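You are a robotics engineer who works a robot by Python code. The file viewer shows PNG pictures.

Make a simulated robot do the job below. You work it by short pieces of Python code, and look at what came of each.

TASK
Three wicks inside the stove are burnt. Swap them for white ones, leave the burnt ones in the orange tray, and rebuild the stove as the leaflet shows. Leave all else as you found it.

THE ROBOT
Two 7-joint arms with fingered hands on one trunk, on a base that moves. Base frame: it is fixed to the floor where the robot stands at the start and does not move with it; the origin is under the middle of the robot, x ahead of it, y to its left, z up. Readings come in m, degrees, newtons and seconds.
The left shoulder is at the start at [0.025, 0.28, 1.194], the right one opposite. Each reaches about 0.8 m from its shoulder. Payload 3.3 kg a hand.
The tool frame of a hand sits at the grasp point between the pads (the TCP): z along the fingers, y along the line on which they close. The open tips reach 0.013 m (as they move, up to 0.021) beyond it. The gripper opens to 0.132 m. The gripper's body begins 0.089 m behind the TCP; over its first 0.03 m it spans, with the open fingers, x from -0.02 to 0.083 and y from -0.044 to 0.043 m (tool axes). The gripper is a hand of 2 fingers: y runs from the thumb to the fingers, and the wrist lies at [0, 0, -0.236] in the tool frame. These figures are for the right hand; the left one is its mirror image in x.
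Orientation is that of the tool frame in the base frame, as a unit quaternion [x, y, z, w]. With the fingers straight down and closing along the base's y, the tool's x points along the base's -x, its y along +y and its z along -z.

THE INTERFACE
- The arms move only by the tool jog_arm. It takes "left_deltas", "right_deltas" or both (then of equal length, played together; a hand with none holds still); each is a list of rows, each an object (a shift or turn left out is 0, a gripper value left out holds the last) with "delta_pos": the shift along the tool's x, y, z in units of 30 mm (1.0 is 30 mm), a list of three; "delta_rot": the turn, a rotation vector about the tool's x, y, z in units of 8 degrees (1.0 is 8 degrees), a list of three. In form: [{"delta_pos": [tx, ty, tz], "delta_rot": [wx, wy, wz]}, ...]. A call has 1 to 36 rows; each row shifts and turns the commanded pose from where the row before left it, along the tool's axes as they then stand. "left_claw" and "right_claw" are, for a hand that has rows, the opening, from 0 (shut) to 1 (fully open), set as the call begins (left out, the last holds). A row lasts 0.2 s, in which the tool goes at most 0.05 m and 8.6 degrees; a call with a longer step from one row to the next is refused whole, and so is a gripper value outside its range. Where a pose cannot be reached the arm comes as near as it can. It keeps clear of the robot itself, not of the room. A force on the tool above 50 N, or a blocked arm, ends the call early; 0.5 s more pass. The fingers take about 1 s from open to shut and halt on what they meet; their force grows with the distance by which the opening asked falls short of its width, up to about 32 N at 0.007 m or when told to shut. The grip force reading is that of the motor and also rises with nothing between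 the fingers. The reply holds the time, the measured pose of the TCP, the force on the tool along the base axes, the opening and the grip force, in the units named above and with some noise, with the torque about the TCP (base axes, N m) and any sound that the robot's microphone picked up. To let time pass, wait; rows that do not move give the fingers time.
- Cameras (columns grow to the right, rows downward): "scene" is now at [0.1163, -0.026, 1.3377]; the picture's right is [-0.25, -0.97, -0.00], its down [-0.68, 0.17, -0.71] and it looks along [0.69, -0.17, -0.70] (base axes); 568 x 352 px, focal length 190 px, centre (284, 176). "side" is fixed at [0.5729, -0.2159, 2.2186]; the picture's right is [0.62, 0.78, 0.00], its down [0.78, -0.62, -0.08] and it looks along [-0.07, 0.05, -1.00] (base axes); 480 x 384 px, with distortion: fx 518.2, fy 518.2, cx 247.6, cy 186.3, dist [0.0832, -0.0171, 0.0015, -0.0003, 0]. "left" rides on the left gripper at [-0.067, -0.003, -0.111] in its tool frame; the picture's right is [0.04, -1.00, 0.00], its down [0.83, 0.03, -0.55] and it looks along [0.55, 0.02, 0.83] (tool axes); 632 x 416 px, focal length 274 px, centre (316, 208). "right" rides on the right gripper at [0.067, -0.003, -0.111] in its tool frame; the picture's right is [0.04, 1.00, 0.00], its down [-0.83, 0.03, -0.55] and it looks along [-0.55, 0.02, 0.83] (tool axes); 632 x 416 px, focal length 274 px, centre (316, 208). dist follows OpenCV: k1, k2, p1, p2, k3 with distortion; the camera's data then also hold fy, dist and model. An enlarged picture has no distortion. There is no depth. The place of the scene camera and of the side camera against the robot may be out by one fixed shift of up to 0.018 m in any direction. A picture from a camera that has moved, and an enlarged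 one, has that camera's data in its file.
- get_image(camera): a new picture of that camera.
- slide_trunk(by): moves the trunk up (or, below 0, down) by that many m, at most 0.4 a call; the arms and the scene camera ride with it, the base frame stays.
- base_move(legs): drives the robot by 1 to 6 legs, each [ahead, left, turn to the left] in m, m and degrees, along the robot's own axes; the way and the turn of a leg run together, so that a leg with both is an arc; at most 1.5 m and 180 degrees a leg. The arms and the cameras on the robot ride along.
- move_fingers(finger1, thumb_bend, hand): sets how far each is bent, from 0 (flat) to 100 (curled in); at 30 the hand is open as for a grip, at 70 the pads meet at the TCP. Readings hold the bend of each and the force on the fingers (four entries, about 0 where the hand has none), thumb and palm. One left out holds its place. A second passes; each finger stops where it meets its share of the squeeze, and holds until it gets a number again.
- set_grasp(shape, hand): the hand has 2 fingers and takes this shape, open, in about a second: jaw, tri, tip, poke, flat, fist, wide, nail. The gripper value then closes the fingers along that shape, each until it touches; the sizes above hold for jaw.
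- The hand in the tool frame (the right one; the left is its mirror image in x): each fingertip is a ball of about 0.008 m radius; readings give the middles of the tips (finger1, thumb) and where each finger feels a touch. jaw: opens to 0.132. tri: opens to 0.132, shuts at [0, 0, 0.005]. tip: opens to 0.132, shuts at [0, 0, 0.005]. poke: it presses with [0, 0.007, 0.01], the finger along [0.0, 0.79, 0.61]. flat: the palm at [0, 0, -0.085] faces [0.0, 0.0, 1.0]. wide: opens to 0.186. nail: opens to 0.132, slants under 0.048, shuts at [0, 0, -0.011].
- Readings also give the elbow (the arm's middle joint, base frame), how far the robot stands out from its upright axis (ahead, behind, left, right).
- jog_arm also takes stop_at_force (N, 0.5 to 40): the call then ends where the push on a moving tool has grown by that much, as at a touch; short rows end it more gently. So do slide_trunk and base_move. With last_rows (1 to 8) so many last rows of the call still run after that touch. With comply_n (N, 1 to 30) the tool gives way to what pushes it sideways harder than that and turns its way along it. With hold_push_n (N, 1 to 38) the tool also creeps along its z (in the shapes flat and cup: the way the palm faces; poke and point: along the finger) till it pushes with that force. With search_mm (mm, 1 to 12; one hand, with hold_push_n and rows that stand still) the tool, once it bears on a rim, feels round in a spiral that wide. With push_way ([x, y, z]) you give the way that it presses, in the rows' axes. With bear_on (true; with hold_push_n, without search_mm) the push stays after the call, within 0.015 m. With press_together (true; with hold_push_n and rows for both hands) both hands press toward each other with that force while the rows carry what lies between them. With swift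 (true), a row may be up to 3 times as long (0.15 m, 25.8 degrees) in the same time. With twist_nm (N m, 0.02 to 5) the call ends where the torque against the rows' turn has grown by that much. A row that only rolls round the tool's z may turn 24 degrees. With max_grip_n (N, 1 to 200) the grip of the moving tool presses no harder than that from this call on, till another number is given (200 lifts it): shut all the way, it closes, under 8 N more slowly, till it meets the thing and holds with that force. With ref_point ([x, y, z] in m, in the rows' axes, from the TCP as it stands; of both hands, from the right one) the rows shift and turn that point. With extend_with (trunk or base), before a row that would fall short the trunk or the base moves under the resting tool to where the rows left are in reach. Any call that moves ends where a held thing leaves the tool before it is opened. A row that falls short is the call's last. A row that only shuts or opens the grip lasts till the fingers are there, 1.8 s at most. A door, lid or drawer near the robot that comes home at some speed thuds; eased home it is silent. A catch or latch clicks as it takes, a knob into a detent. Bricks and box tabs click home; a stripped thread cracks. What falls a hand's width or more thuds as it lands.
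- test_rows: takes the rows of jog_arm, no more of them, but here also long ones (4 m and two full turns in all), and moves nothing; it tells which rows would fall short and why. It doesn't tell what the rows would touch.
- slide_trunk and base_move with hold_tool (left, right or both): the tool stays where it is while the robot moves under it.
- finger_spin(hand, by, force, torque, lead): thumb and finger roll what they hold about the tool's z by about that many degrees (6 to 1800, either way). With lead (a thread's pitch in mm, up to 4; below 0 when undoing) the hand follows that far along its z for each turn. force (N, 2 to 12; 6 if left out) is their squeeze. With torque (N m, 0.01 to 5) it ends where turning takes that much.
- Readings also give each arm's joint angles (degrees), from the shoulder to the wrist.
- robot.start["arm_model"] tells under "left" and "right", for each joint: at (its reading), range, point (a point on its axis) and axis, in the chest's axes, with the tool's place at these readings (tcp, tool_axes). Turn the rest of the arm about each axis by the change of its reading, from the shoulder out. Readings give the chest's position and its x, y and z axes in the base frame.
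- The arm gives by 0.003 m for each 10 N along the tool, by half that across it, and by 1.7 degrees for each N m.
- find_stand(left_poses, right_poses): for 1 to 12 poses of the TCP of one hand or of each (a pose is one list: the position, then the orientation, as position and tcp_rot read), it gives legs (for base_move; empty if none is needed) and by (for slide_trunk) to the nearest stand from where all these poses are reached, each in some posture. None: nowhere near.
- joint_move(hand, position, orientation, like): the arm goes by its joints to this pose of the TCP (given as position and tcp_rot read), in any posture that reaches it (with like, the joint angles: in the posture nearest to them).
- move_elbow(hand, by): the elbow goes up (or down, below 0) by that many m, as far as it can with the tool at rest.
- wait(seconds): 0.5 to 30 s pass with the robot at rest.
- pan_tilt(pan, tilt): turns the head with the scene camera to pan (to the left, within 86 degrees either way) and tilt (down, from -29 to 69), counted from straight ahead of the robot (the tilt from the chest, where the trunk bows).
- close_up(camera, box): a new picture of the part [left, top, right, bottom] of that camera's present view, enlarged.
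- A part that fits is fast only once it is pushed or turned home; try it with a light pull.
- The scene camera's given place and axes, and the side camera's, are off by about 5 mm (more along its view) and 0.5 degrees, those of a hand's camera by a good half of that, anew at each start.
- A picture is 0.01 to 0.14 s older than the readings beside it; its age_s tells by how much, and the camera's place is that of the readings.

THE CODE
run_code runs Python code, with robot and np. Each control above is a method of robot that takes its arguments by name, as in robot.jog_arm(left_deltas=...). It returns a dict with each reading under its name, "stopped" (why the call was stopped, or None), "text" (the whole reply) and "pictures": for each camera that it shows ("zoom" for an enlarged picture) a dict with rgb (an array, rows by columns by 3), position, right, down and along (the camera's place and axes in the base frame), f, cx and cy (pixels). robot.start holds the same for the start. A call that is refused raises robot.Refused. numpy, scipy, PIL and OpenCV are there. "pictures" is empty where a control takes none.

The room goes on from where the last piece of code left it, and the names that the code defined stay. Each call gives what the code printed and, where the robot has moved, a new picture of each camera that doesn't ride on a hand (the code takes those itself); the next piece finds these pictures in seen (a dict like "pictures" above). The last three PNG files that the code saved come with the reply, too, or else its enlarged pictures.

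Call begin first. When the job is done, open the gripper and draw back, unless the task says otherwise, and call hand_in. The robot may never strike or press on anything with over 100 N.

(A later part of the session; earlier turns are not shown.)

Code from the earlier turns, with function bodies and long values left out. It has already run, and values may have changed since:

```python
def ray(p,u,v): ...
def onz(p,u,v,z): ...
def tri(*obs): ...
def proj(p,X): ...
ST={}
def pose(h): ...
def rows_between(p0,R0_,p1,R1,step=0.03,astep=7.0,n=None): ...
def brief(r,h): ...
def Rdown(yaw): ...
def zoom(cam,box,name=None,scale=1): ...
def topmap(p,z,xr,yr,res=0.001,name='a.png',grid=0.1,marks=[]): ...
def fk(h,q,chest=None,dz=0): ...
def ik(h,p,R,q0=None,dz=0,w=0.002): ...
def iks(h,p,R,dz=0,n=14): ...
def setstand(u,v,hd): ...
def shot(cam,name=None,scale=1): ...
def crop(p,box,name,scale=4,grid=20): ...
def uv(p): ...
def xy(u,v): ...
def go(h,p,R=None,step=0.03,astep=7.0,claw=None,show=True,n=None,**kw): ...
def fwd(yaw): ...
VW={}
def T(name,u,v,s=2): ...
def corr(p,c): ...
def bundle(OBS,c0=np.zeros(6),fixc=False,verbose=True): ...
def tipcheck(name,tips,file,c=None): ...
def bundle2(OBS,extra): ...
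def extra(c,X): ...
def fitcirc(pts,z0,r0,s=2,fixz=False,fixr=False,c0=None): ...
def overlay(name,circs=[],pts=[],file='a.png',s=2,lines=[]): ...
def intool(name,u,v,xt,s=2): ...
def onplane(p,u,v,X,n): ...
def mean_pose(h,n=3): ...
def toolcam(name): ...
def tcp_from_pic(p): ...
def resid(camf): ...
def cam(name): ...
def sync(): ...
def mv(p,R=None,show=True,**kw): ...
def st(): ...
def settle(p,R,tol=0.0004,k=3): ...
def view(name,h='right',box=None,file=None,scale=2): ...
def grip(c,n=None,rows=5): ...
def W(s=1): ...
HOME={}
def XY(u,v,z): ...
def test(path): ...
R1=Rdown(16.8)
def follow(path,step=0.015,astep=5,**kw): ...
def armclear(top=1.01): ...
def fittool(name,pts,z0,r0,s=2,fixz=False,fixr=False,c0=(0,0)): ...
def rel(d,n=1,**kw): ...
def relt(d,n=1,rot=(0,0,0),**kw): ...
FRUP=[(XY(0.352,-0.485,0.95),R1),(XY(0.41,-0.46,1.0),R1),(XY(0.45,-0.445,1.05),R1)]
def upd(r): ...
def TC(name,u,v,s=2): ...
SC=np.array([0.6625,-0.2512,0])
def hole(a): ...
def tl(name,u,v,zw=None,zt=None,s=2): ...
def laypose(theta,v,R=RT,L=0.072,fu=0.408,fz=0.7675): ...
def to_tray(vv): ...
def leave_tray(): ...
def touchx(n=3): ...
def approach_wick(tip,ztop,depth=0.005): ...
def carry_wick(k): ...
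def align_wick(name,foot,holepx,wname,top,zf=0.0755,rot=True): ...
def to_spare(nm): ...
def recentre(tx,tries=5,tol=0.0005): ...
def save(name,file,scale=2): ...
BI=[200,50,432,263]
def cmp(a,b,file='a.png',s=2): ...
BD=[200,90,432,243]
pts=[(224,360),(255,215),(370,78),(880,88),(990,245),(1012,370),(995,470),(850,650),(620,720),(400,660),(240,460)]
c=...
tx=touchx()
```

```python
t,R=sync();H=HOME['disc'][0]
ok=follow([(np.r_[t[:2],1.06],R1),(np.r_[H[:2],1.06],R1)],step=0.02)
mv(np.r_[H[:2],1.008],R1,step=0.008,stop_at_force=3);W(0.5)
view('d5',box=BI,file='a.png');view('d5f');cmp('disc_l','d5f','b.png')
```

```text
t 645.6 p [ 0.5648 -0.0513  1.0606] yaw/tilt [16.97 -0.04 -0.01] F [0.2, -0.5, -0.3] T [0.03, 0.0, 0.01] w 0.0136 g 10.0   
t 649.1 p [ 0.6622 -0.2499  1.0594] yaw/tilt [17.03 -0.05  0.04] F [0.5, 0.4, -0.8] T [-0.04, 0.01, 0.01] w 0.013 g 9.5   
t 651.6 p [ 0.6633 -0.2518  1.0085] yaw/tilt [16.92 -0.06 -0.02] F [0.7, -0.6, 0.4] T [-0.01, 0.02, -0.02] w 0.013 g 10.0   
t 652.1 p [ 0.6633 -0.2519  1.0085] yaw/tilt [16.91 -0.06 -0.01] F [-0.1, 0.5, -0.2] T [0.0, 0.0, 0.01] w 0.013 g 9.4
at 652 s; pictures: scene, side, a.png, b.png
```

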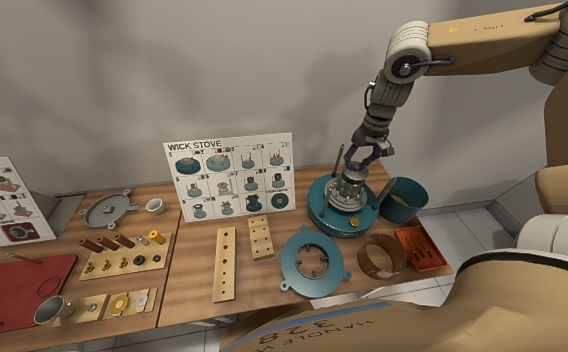

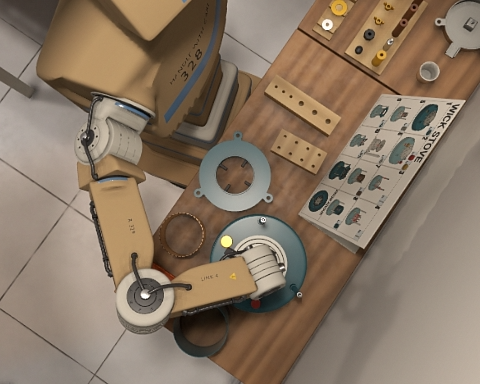

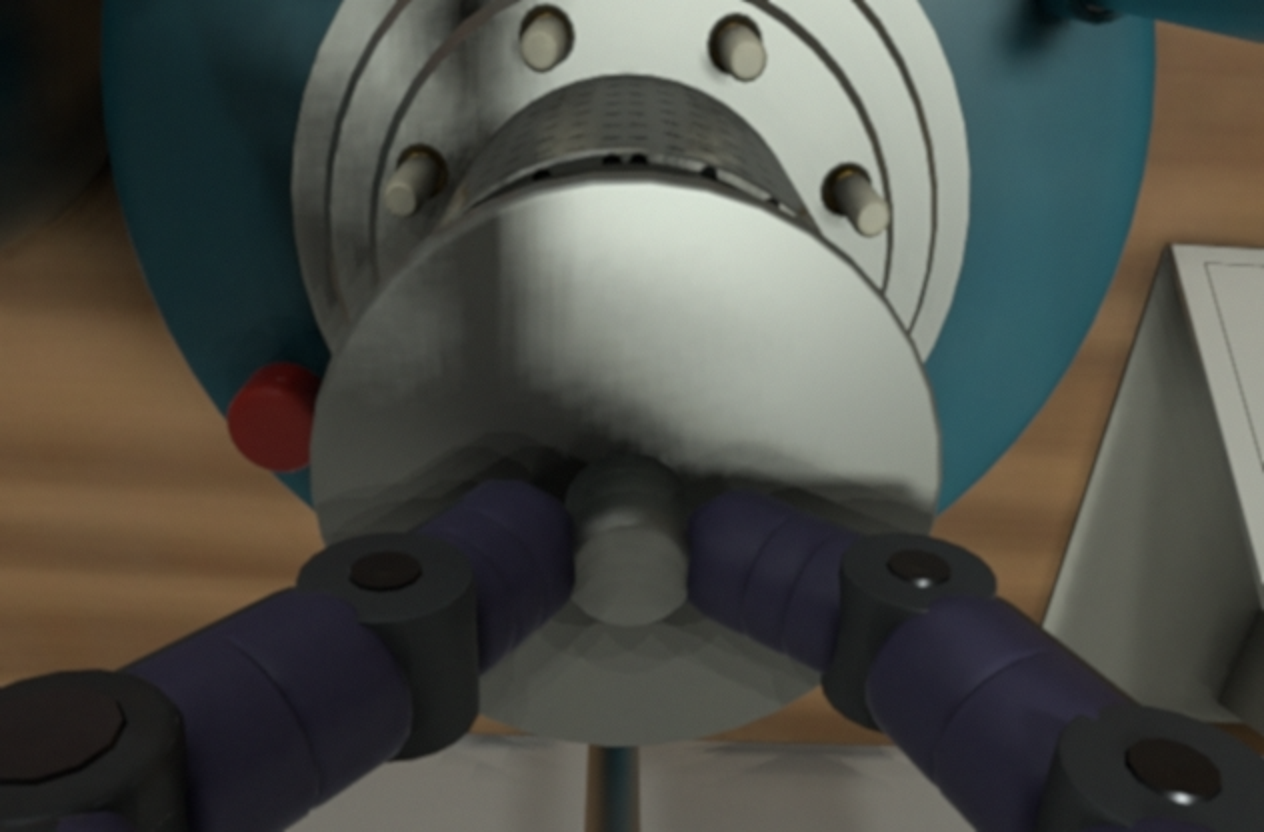

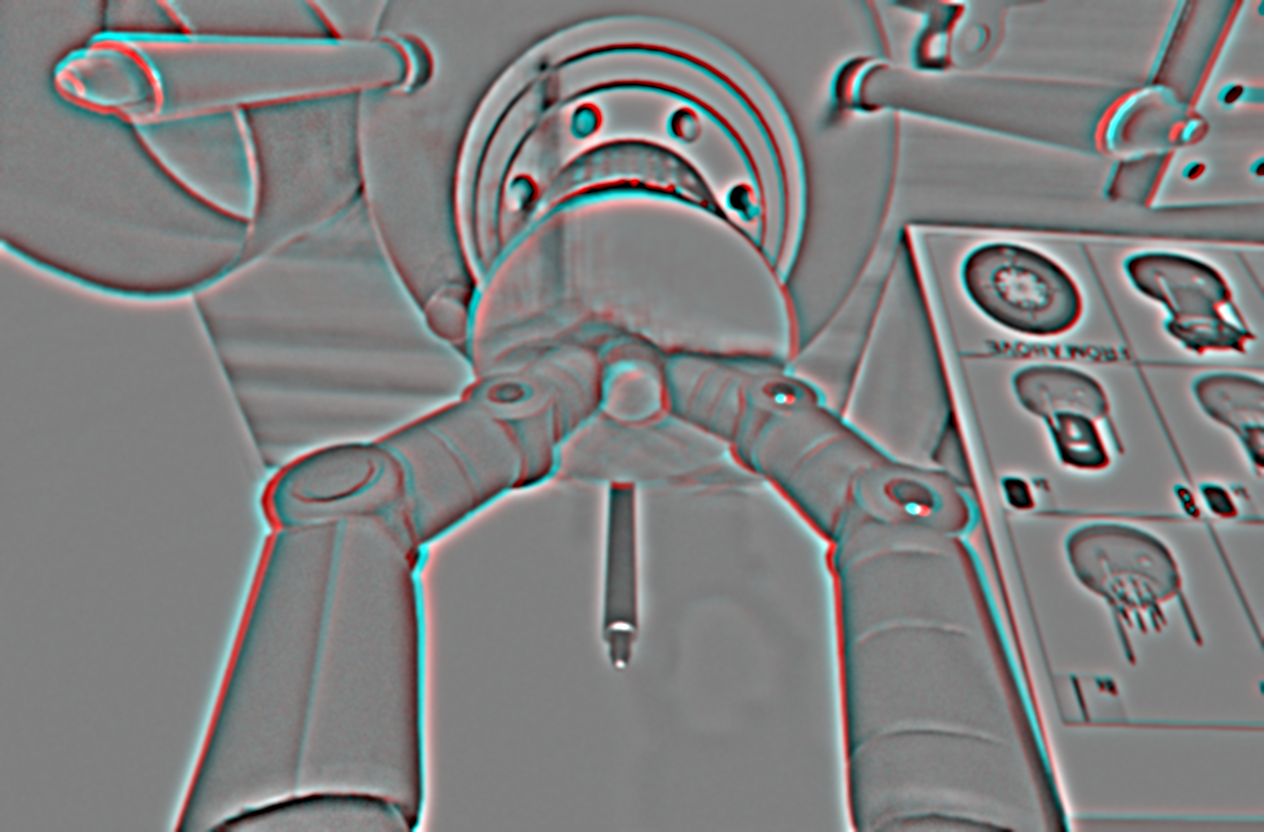

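```python
t,R=VW['d5']['tcp']
cd=fittool('d5',[(311,460),(345,335),(440,235),(630,182),(810,238),(890,310),(938,460),(820,685),(630,745),(485,715)],0.0167,0.0395,fixr=True)
cb=fittool('d5',[(293,190),(305,70),(335,0),(918,0),(950,70),(969,190),(950,300),(318,330)],t[2]-0.869,0.073,fixz=True)
cs=fittool('d5',[(480,193),(545,163),(630,152),(710,164),(790,205)],t[2]-0.9615,0.0368,fixz=True,fixr=True)
cs2=fittool('d5',[(500,132),(560,90),(630,74),(700,92),(765,145)],t[2]-0.887,0.0368,fixz=True,fixr=True)
print('n8');t8,_=VW['n8']['tcp']
fittool('n8',[(355,470),(385,340),(470,250),(620,204),(770,252),(860,360),(886,470),(830,625),(630,730),(430,642)],t8[2]-0.9615,0.0368,fixr=True)
fittool('n8',[(234,270),(250,140),(305,0),(935,0),(990,120),(1013,270),(985,430),(900,560),(340,560),(260,420)],t8[2]-0.869,0.073,fixz=True)
print(R.inv().apply([0,0,-1]))
```

```text
tool c [-0.0001 -0.      0.0164] r 0.0395 rms mm 0.11 world [ 0.6634 -0.2519  0.9921]
tool c [0.0012 0.0006 0.1395] r 0.0746 rms mm 0.39 world [ 0.6622 -0.2517  0.869 ]
tool c [0.0004 0.0002 0.047 ] r 0.0368 rms mm 0.24 world [ 0.6629 -0.2518  0.9615]
tool c [0.0003 0.0003 0.1215] r 0.0368 rms mm 0.19 world [ 0.6631 -0.2517  0.887 ]
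n8
tool c [-0.0018 -0.0004  0.09  ] r 0.0368 rms mm 0.28 world [ 0.6634 -0.2506  0.9597]
tool c [ 0.0003 -0.0003  0.1806] r 0.0748 rms mm 0.78 world [ 0.6616 -0.2507  0.869 ]
[0.0011 0.0002 1.    ]
at 652 s; pictures: none, as the robot has not moved
```

```python
r=rel([0,0.0003,-0.02],6,stop_at_force=2.5)
if not r['stopped']: r=rel([0,0,-0.014],10,stop_at_force=2.5)
W(0.5)
view('d6',box=BD,file='a.png');cmp('di1','d6','b.png')
zoom('scene',[310,145,385,215],'c.png',2)
```

```text
t 653.8 p [ 0.663  -0.251   0.9879] yaw/tilt [17.02 -0.04  0.01] F [0.4, 0.4, 0.4] T [0.0, -0.01, -0.02] w 0.013 g 9.7   
t 656.0 p [ 0.6644 -0.2517  0.98  ] yaw/tilt [16.97 -0.06  0.08] F [-0.1, 0.2, -0.7] T [-0.02, -0.01, 0.03] w 0.013 g 9.7 STOP stopped in row 8 (right hand): the force on the tool changed by as much as was asked; the commanded pose now lies on the row's line, as far along as the tool got  
t 656.5 p [ 0.6644 -0.2517  0.98  ] yaw/tilt [16.96 -0.06  0.08] F [0.0, 0.1, 0.8] T [0.02, -0.03, 0.0] w 0.013 g 10.2
at 656 s; pictures: scene, side, a.png, b.png, c.png
```

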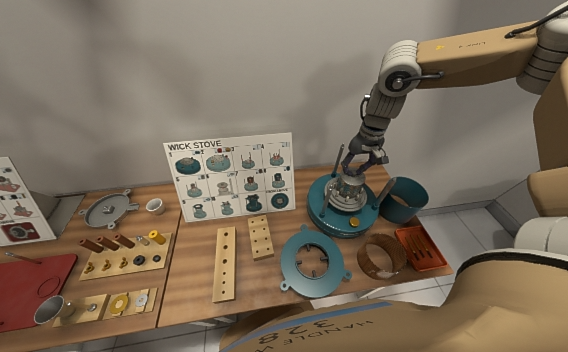

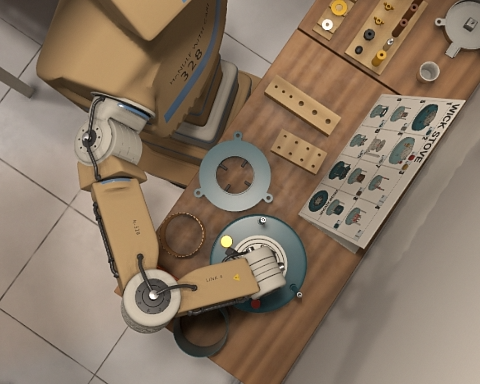

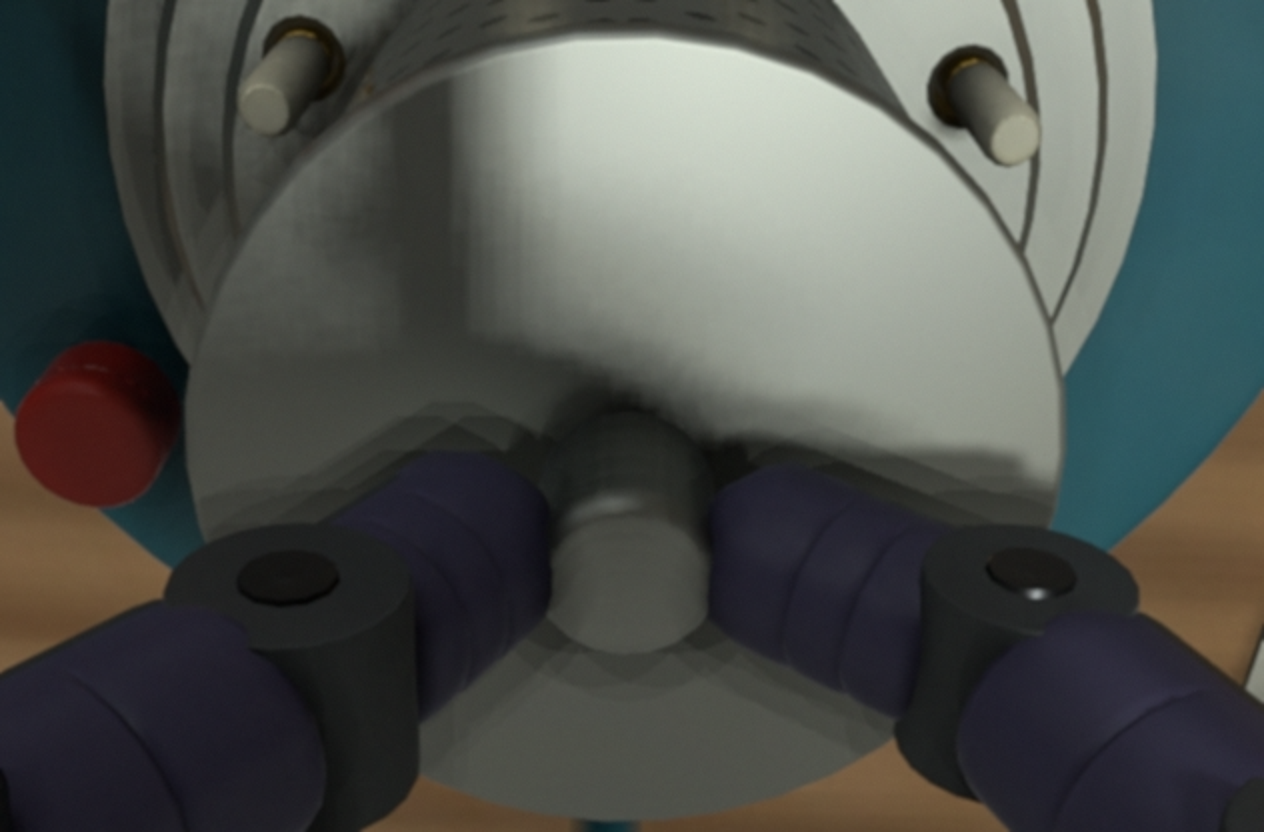

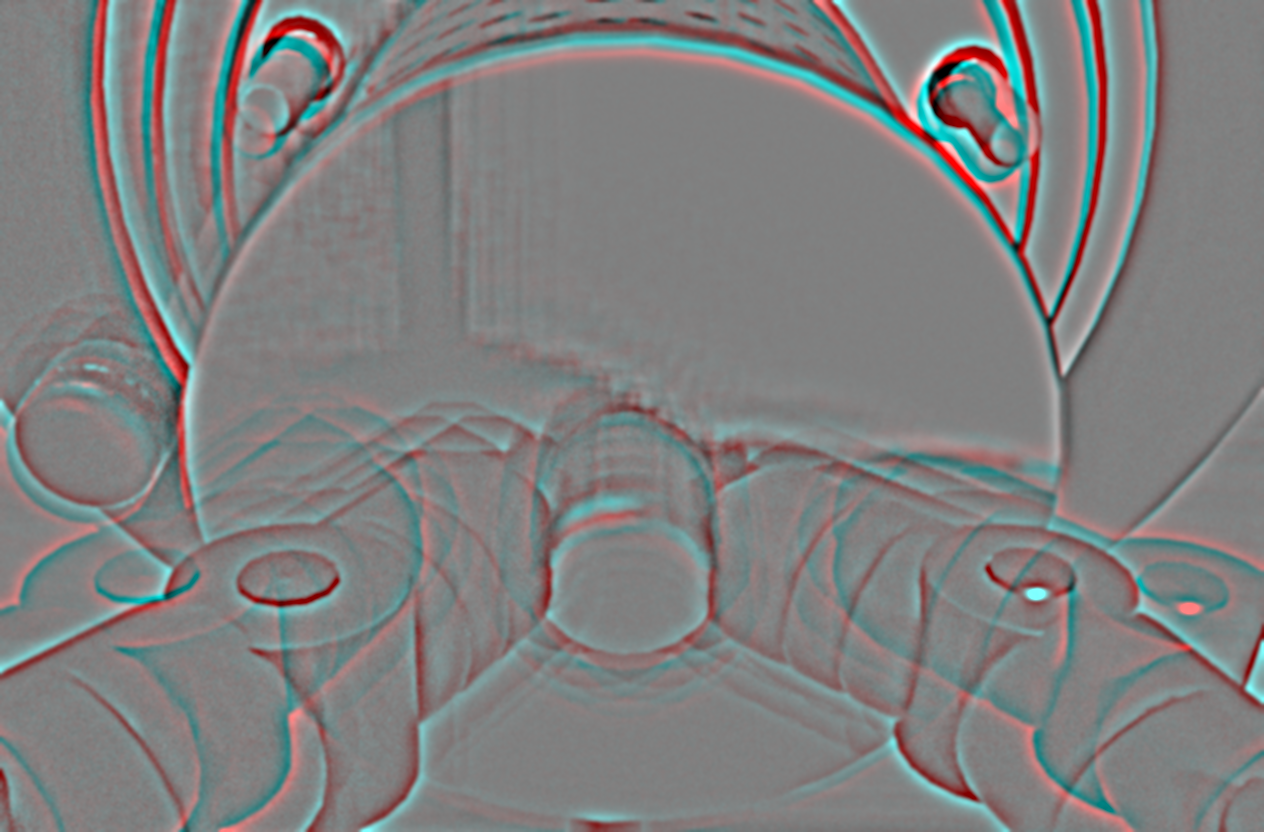

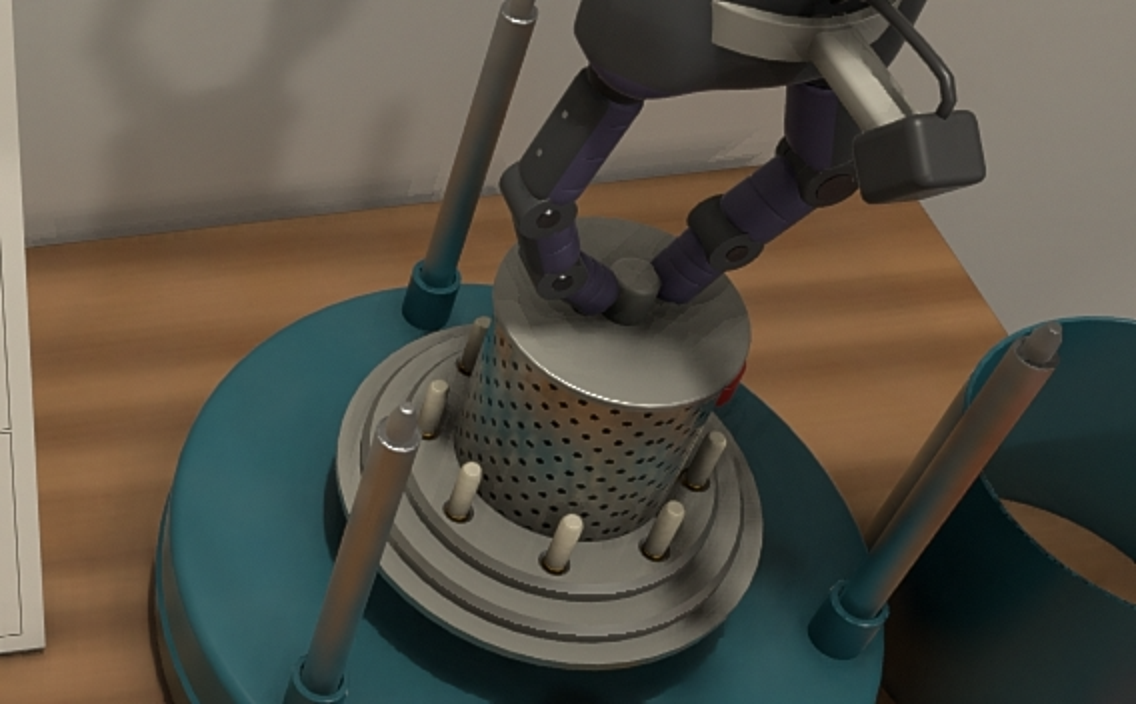

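```python
grip(0.2,None,4)
rel([0,0,0.022],4,stop_at_force=4);W(0.5)
view('d7',box=BD,file='a.png');cmp('di0','d7','b.png')
mv(np.r_[SC[:2],1.06],R1)
zoom('scene',[310,145,385,215],'c.png',2)
```

```text
t 658.0 p [ 0.6638 -0.2529  0.979 ] yaw/tilt [16.88 -0.01 -0.08] F [-0.2, 0.3, 0.6] T [0.01, -0.04, 0.02] w 0.0276 g 0.0   
[[-0.0003, 0.0208, 0.0051], [-0.0001, -0.0214, 0.004]] [0.0, 0.1, 0.1, 0.0, 0.1, 0.1]
t 659.3 p [ 0.6643 -0.2504  1.0011] yaw/tilt [16.96 -0.13  0.16] F [0.0, 0.1, -0.4] T [0.02, -0.01, -0.01] w 0.0276 g 0.0   
t 659.8 p [ 0.6645 -0.2504  1.001 ] yaw/tilt [16.96 -0.09  0.12] F [1.2, -0.3, 0.3] T [-0.04, 0.02, 0.03] w 0.0276 g 0.1   
t 660.8 p [ 0.663  -0.2529  1.0618] yaw/tilt [16.51  0.27 -0.05] F [0.3, -0.2, 0.4] T [-0.02, 0.0, -0.01] w 0.0276 g 0.1
at 661 s; pictures: scene, side, a.png, b.png, c.png
```

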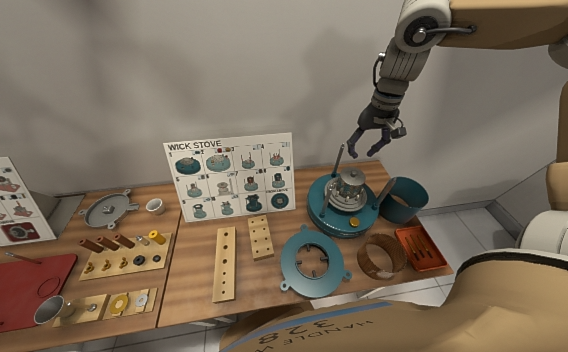

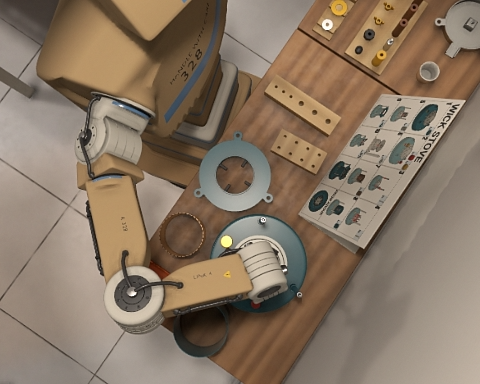

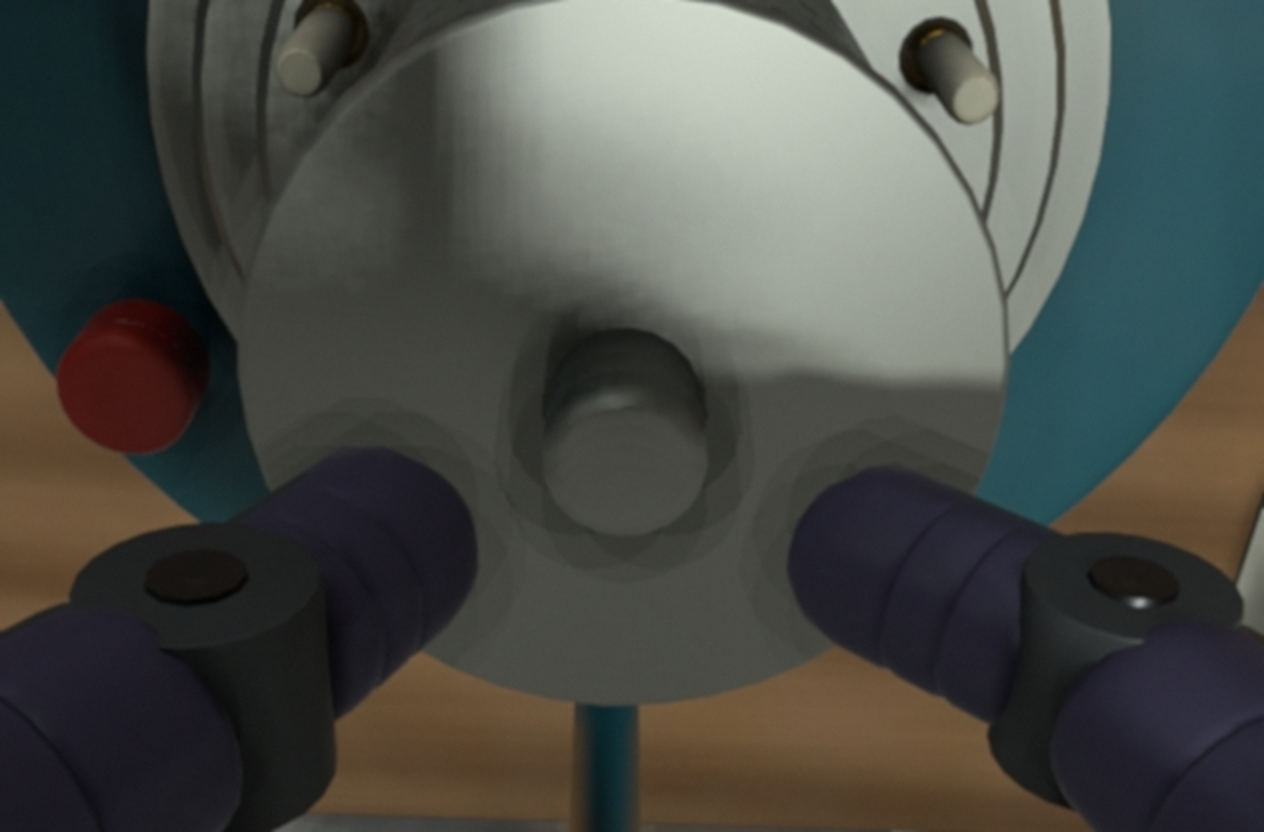

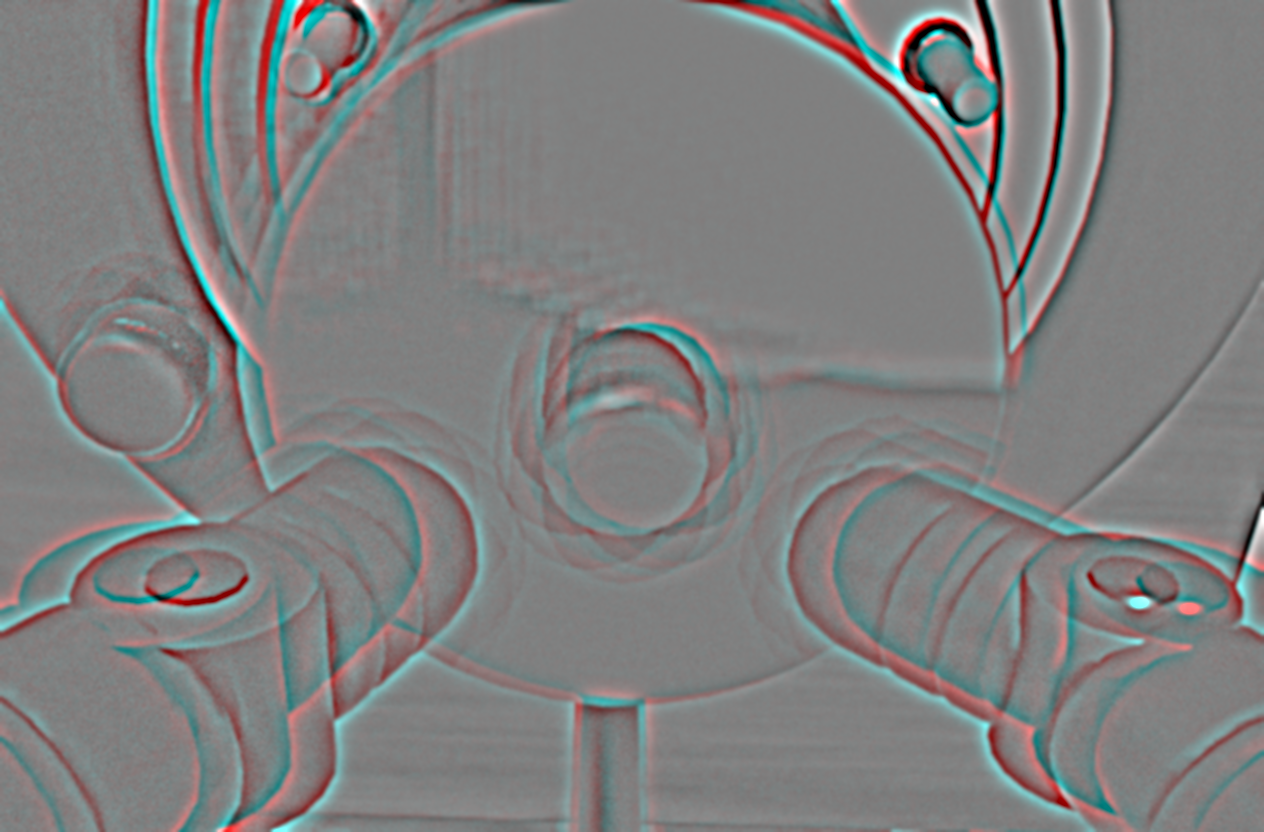

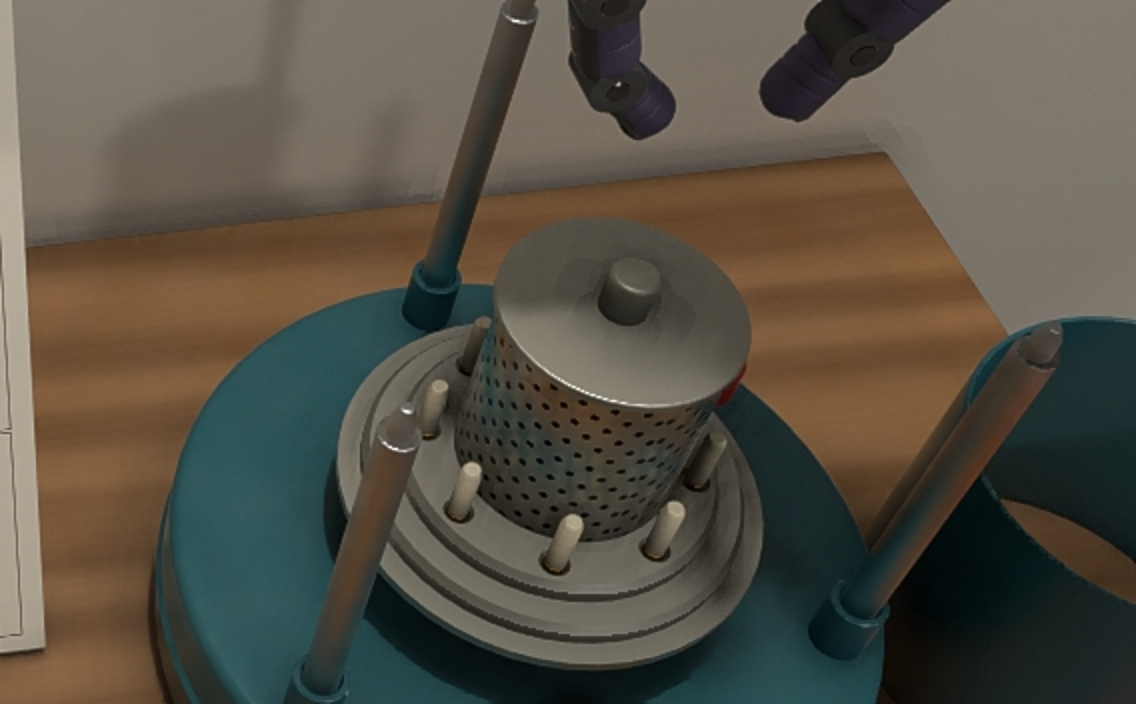

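```python
save('di0','a.png')
t,R=VW['d7']['tcp'];print(R.inv().apply([0,0,-1]))
fittool('d7',[(238,350),(275,200),(370,75),(480,20),(760,18),(900,98),(985,225),(1007,350),(985,480),(820,655),(620,704),(440,660),(262,480)],0.038,0.0395,fixr=True)
fittool('d7',[(148,10),(148,80),(165,190),(200,290),(230,335),(1110,10),(1108,90),(1090,190),(1050,290),(1015,345)],t[2]-0.869,0.0747,fixr=True)
t,R=VW['di0']['tcp'];print(R.inv().apply([0,0,-1]))
```

```text
[ 0.0015 -0.002   1.    ]
tool c [-0.0006  0.0001  0.0378] r 0.0395 rms mm 0.28 world [ 0.6651 -0.25    0.9632]
tool c [0.     0.0006 0.134 ] r 0.0747 rms mm 0.28 world [ 0.6644 -0.2495  0.867 ]
[-0.0013 -0.0061  1.    ]
at 661 s; pictures: a.png
```

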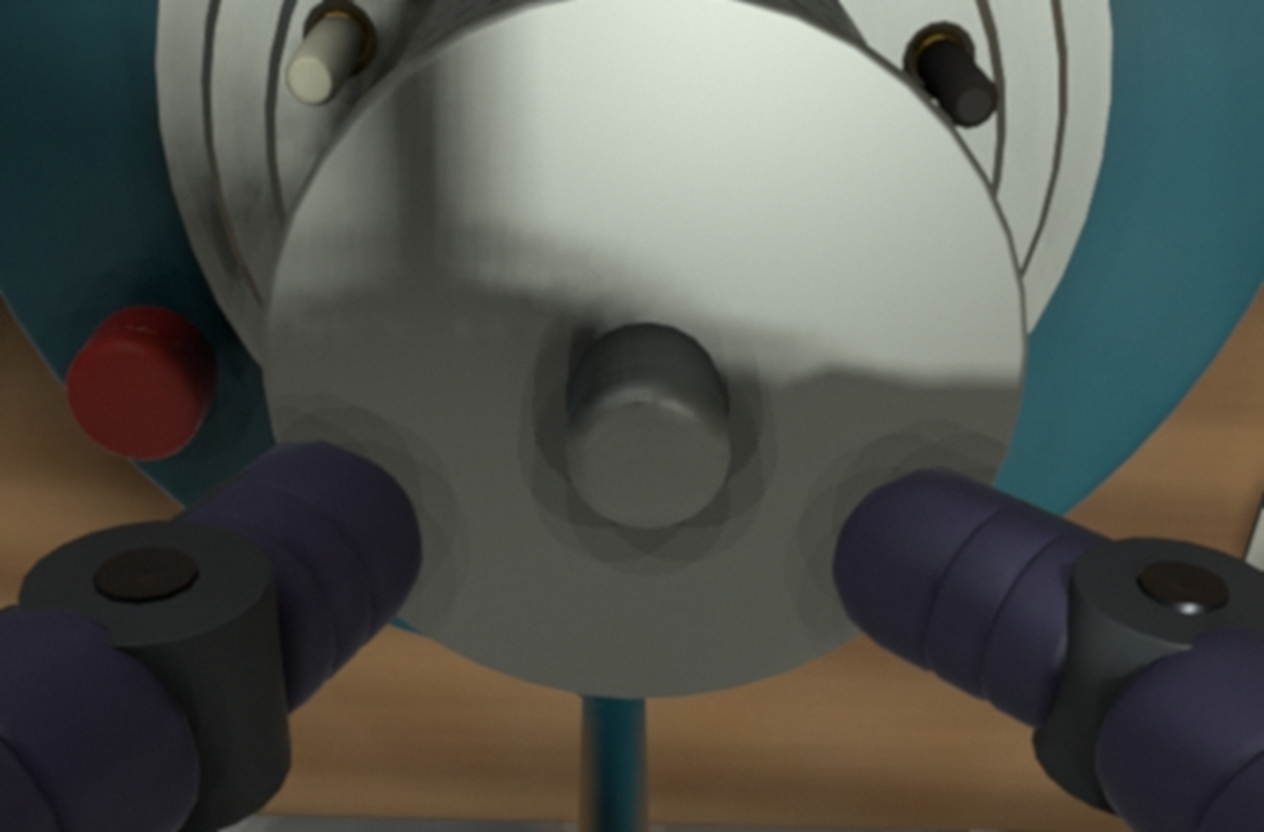

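```python
print({k:(v if 'chest' in k else None) for k,v in ST.items() if 'chest' in k},{k:v for k,v in robot.start.items() if 'chest' in k})
print([(np.round(p,3)) for p,_ in FRUP] if isinstance(FRUP[0],tuple) else FRUP)
save('osl_p2','a.png');save('osl_l','b.png')
```

```text
{'chest position': [0.1319, -0.0965, 1.2857], 'chest axes': [[0.842, 0.5393, -0.0113], [-0.5393, 0.8421, 0.0008], [0.0099, 0.0055, 0.9999]]} {'chest position': [0.0089, -0.0018, 1.1948], 'chest axes': [[0.9996, 0.0, -0.0288], [0.0, 1.0, 0.0015], [0.0288, -0.0015, 0.9996]]}
[array([ 0.477, -0.363,  0.95 ]), array([ 0.525, -0.323,  1.   ]), array([ 0.559, -0.297,  1.05 ])]
at 661 s; pictures: a.png, b.png
```

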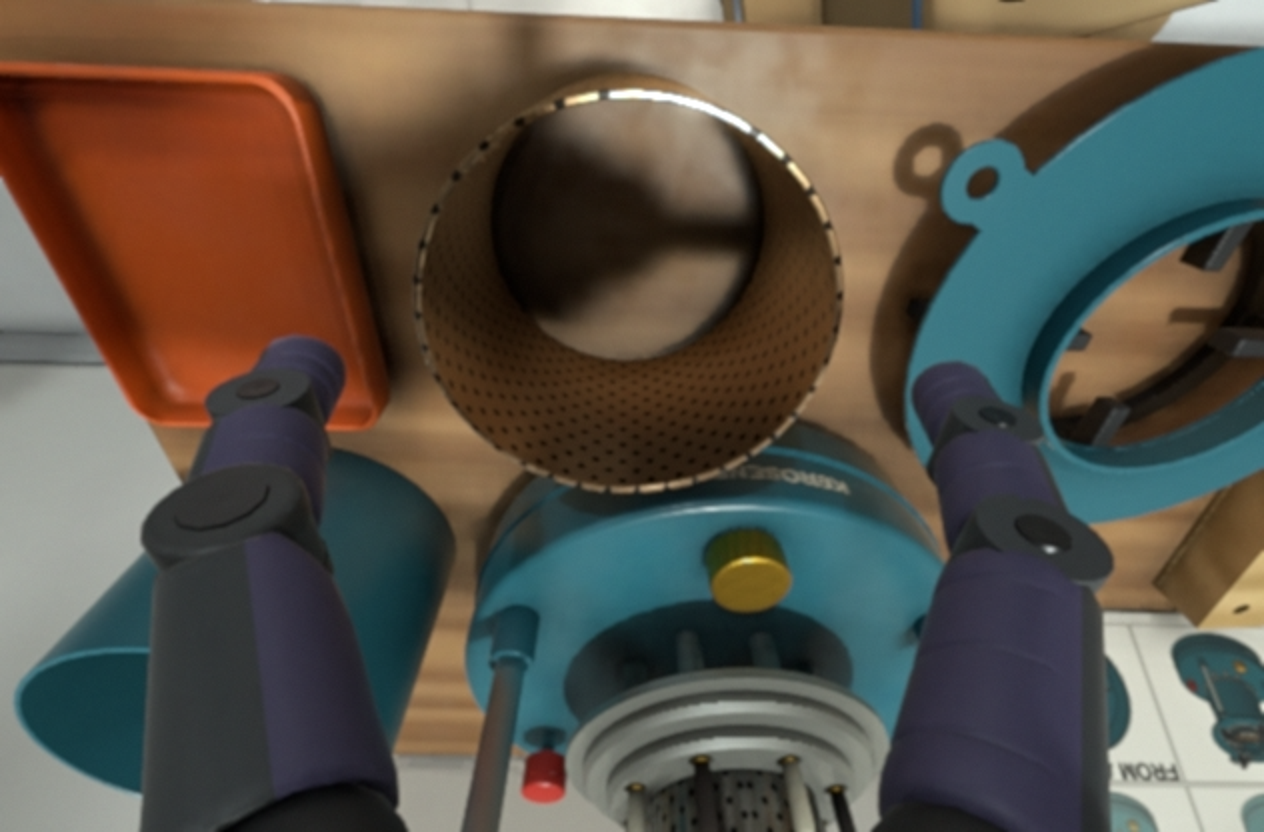

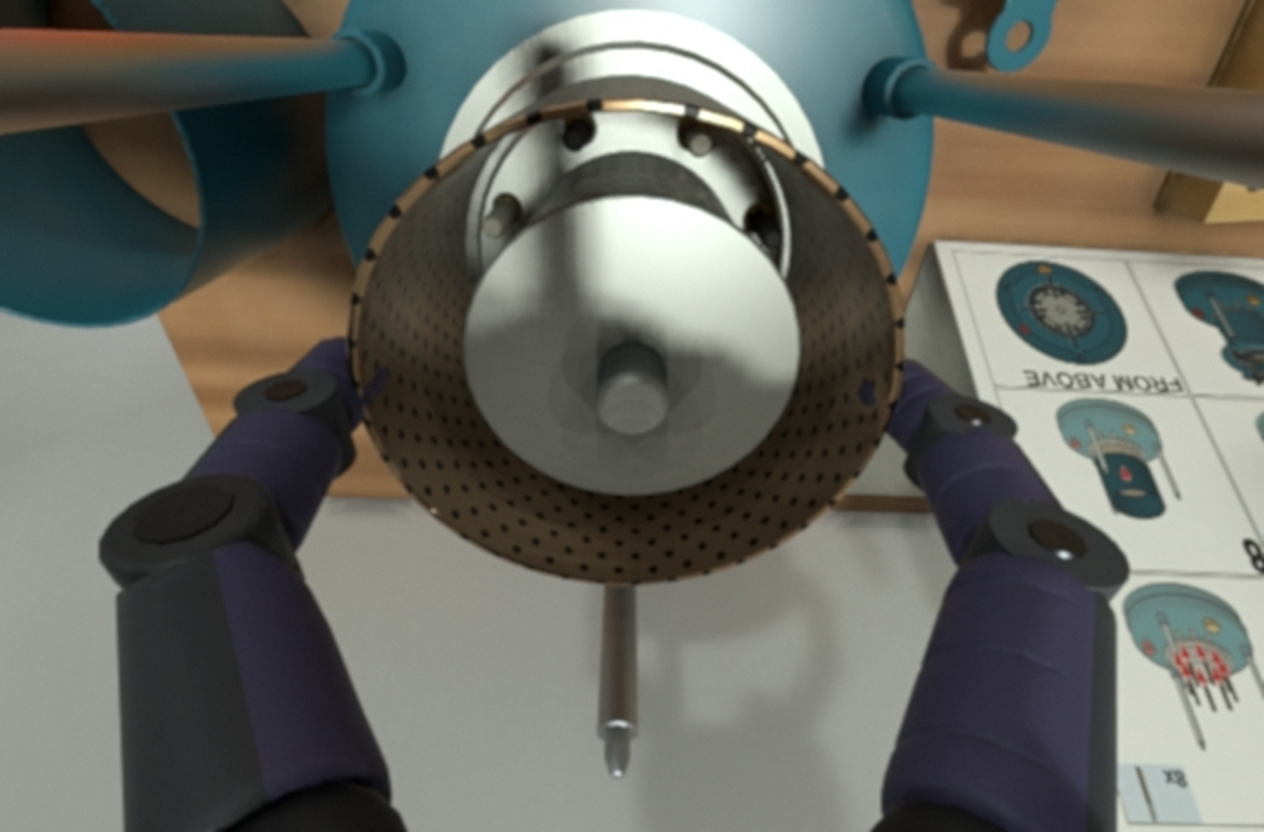

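```python
upd(robot.slide_trunk(by=0.17));sync();st();print(ST['chest position'])
P=VW['osl_p2']['tcp'][0]
path=[(np.r_[SC[:2],1.09],R1)]+FRUP[::-1]+[(P,R1)]
test(path)
ok=follow(path[:-1],step=0.02,claw=1.0)
if ok: mv(P,R1,step=0.01,stop_at_force=4)
W(0.5);armclear()
view('o0',file='a.png');cmp('osl_p2','o0','b.png')
```

```text
t 663.5 p [ 0.6634 -0.2529  1.2297] yaw/tilt [16.51  0.32 -0.1 ] F [-1.0, 0.3, -0.2] T [-0.02, -0.03, -0.02] w 0.0276 g 0.2   
[0.1305, -0.0973, 1.4538]
13 every row is in reach
right fingertips at the last pose, as now bent (base frame): [[0.468, -0.341, 0.878], [0.481, -0.381, 0.879]]
t 665.3 p [ 0.6623 -0.2491  1.0901] yaw/tilt [16.93 -0.    0.06] F [0.3, -0.7, -0.1] T [0.01, -0.02, 0.02] w 0.1318 g 0.1   
t 667.3 p [ 0.559  -0.2974  1.05  ] yaw/tilt [17.04 -0.14  0.08] F [-0.1, 0.1, 0.0] T [0.01, 0.03, 0.01] w 0.1318 g 0.1   
t 668.6 p [ 0.5244 -0.324   0.9999] yaw/tilt [16.35 -0.03 -0.06] F [-0.4, 0.0, 0.7] T [0.0, 0.02, -0.01] w 0.1318 g 0.1   
t 669.9 p [ 0.4756 -0.3642  0.9489] yaw/tilt [17.05  0.17 -0.05] F [0.5, -0.1, -0.5] T [0.01, 0.02, 0.0] w 0.1318 g 0.0   
t 672.9 p [ 0.4759 -0.3604  0.8841] yaw/tilt [16.53 -0.2  -0.06] F [-0.7, -0.3, -0.4] T [-0.03, -0.03, 0.0] w 0.1318 g 0.0   
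t 673.4 p [ 0.4759 -0.3606  0.8842] yaw/tilt [16.53 -0.25 -0.06] F [-0.1, -0.4, -0.2] T [-0.01, -0.03, 0.02] w 0.1318 g 0.1   
q [49.7, 65.6, -120.3, 106.0, -24.5, -30.6, 42.0] elbow [0.5157, -0.485, 1.3542] axis distance to stove: forearm, wrist [np.float64(0.147), np.float64(0.095)]
at 673 s; pictures: scene, side, a.png, b.png
```

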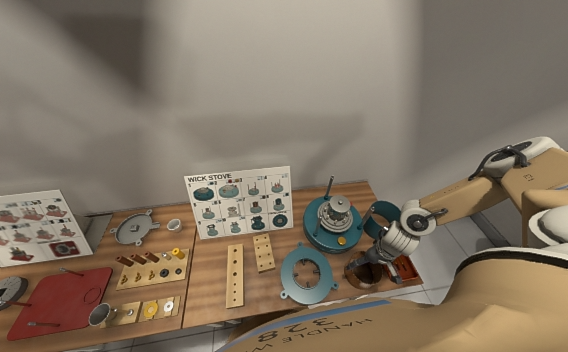

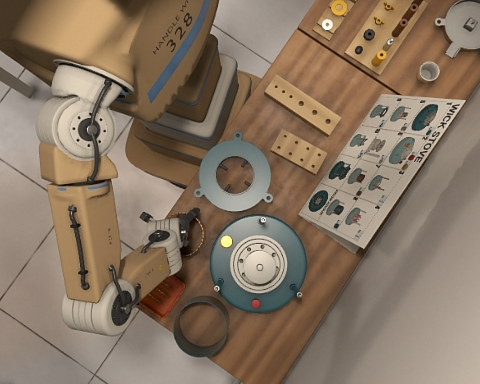

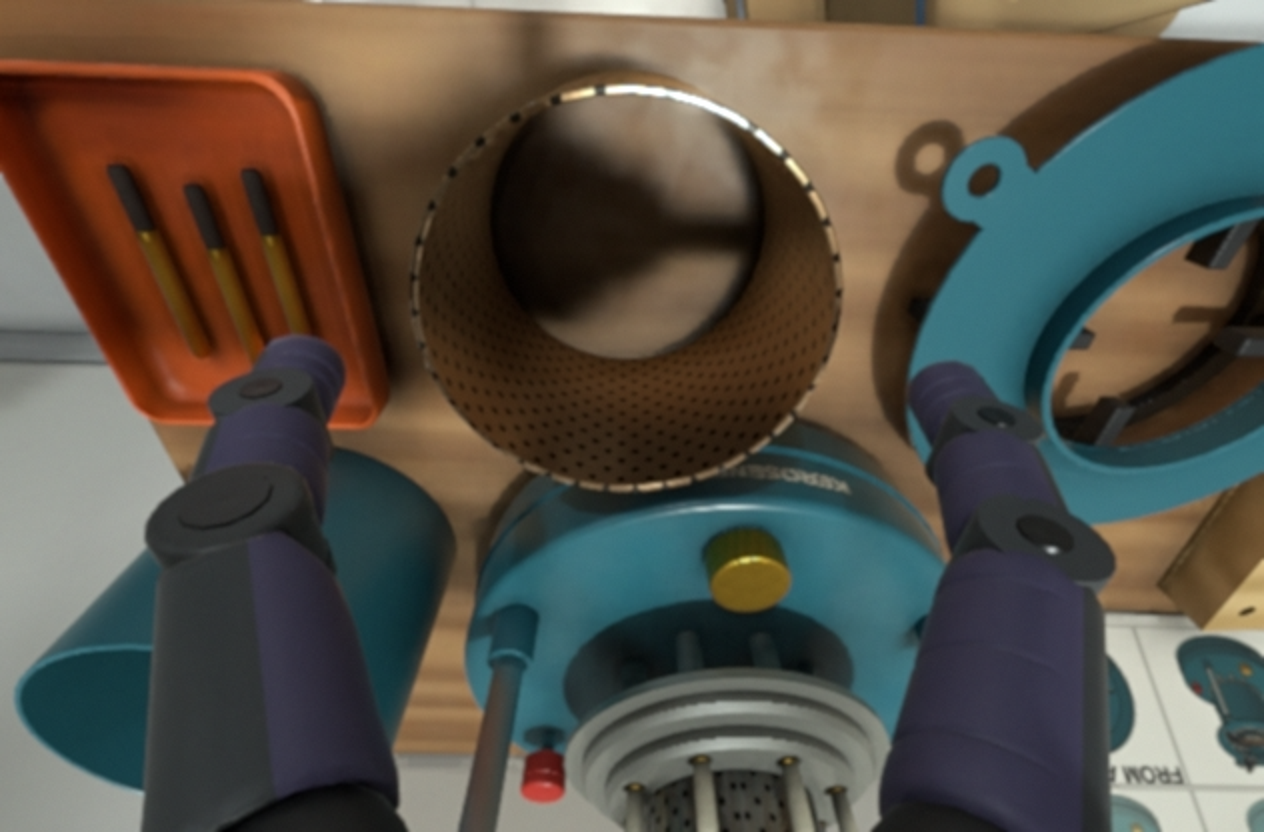

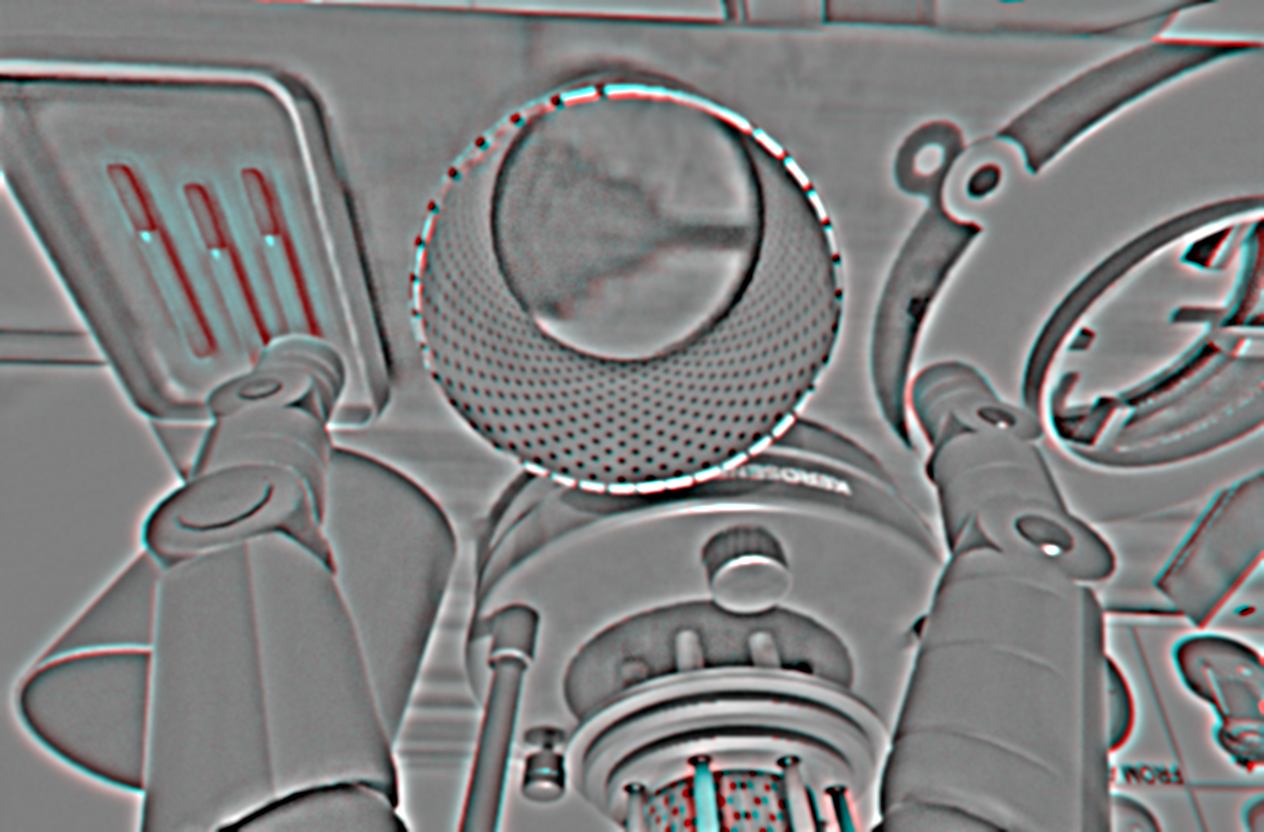

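```python
r=rel([0,0,-0.038],10,stop_at_force=3);W(0.5)
view('o1',file='a.png');cmp('osl_p','o1','b.png')
```

```text
t 675.7 p [ 0.4746 -0.3606  0.847 ] yaw/tilt [16.46 -0.23 -0.09] F [0.2, -0.1, 0.6] T [0.01, 0.0, 0.0] w 0.1318 g 0.1   
t 676.2 p [ 0.4747 -0.3606  0.8472] yaw/tilt [16.46 -0.26 -0.1 ] F [-0.8, 0.0, 0.0] T [0.0, 0.02, 0.01] w 0.1318 g 0.0
at 676 s; pictures: scene, side, a.png, b.png
```

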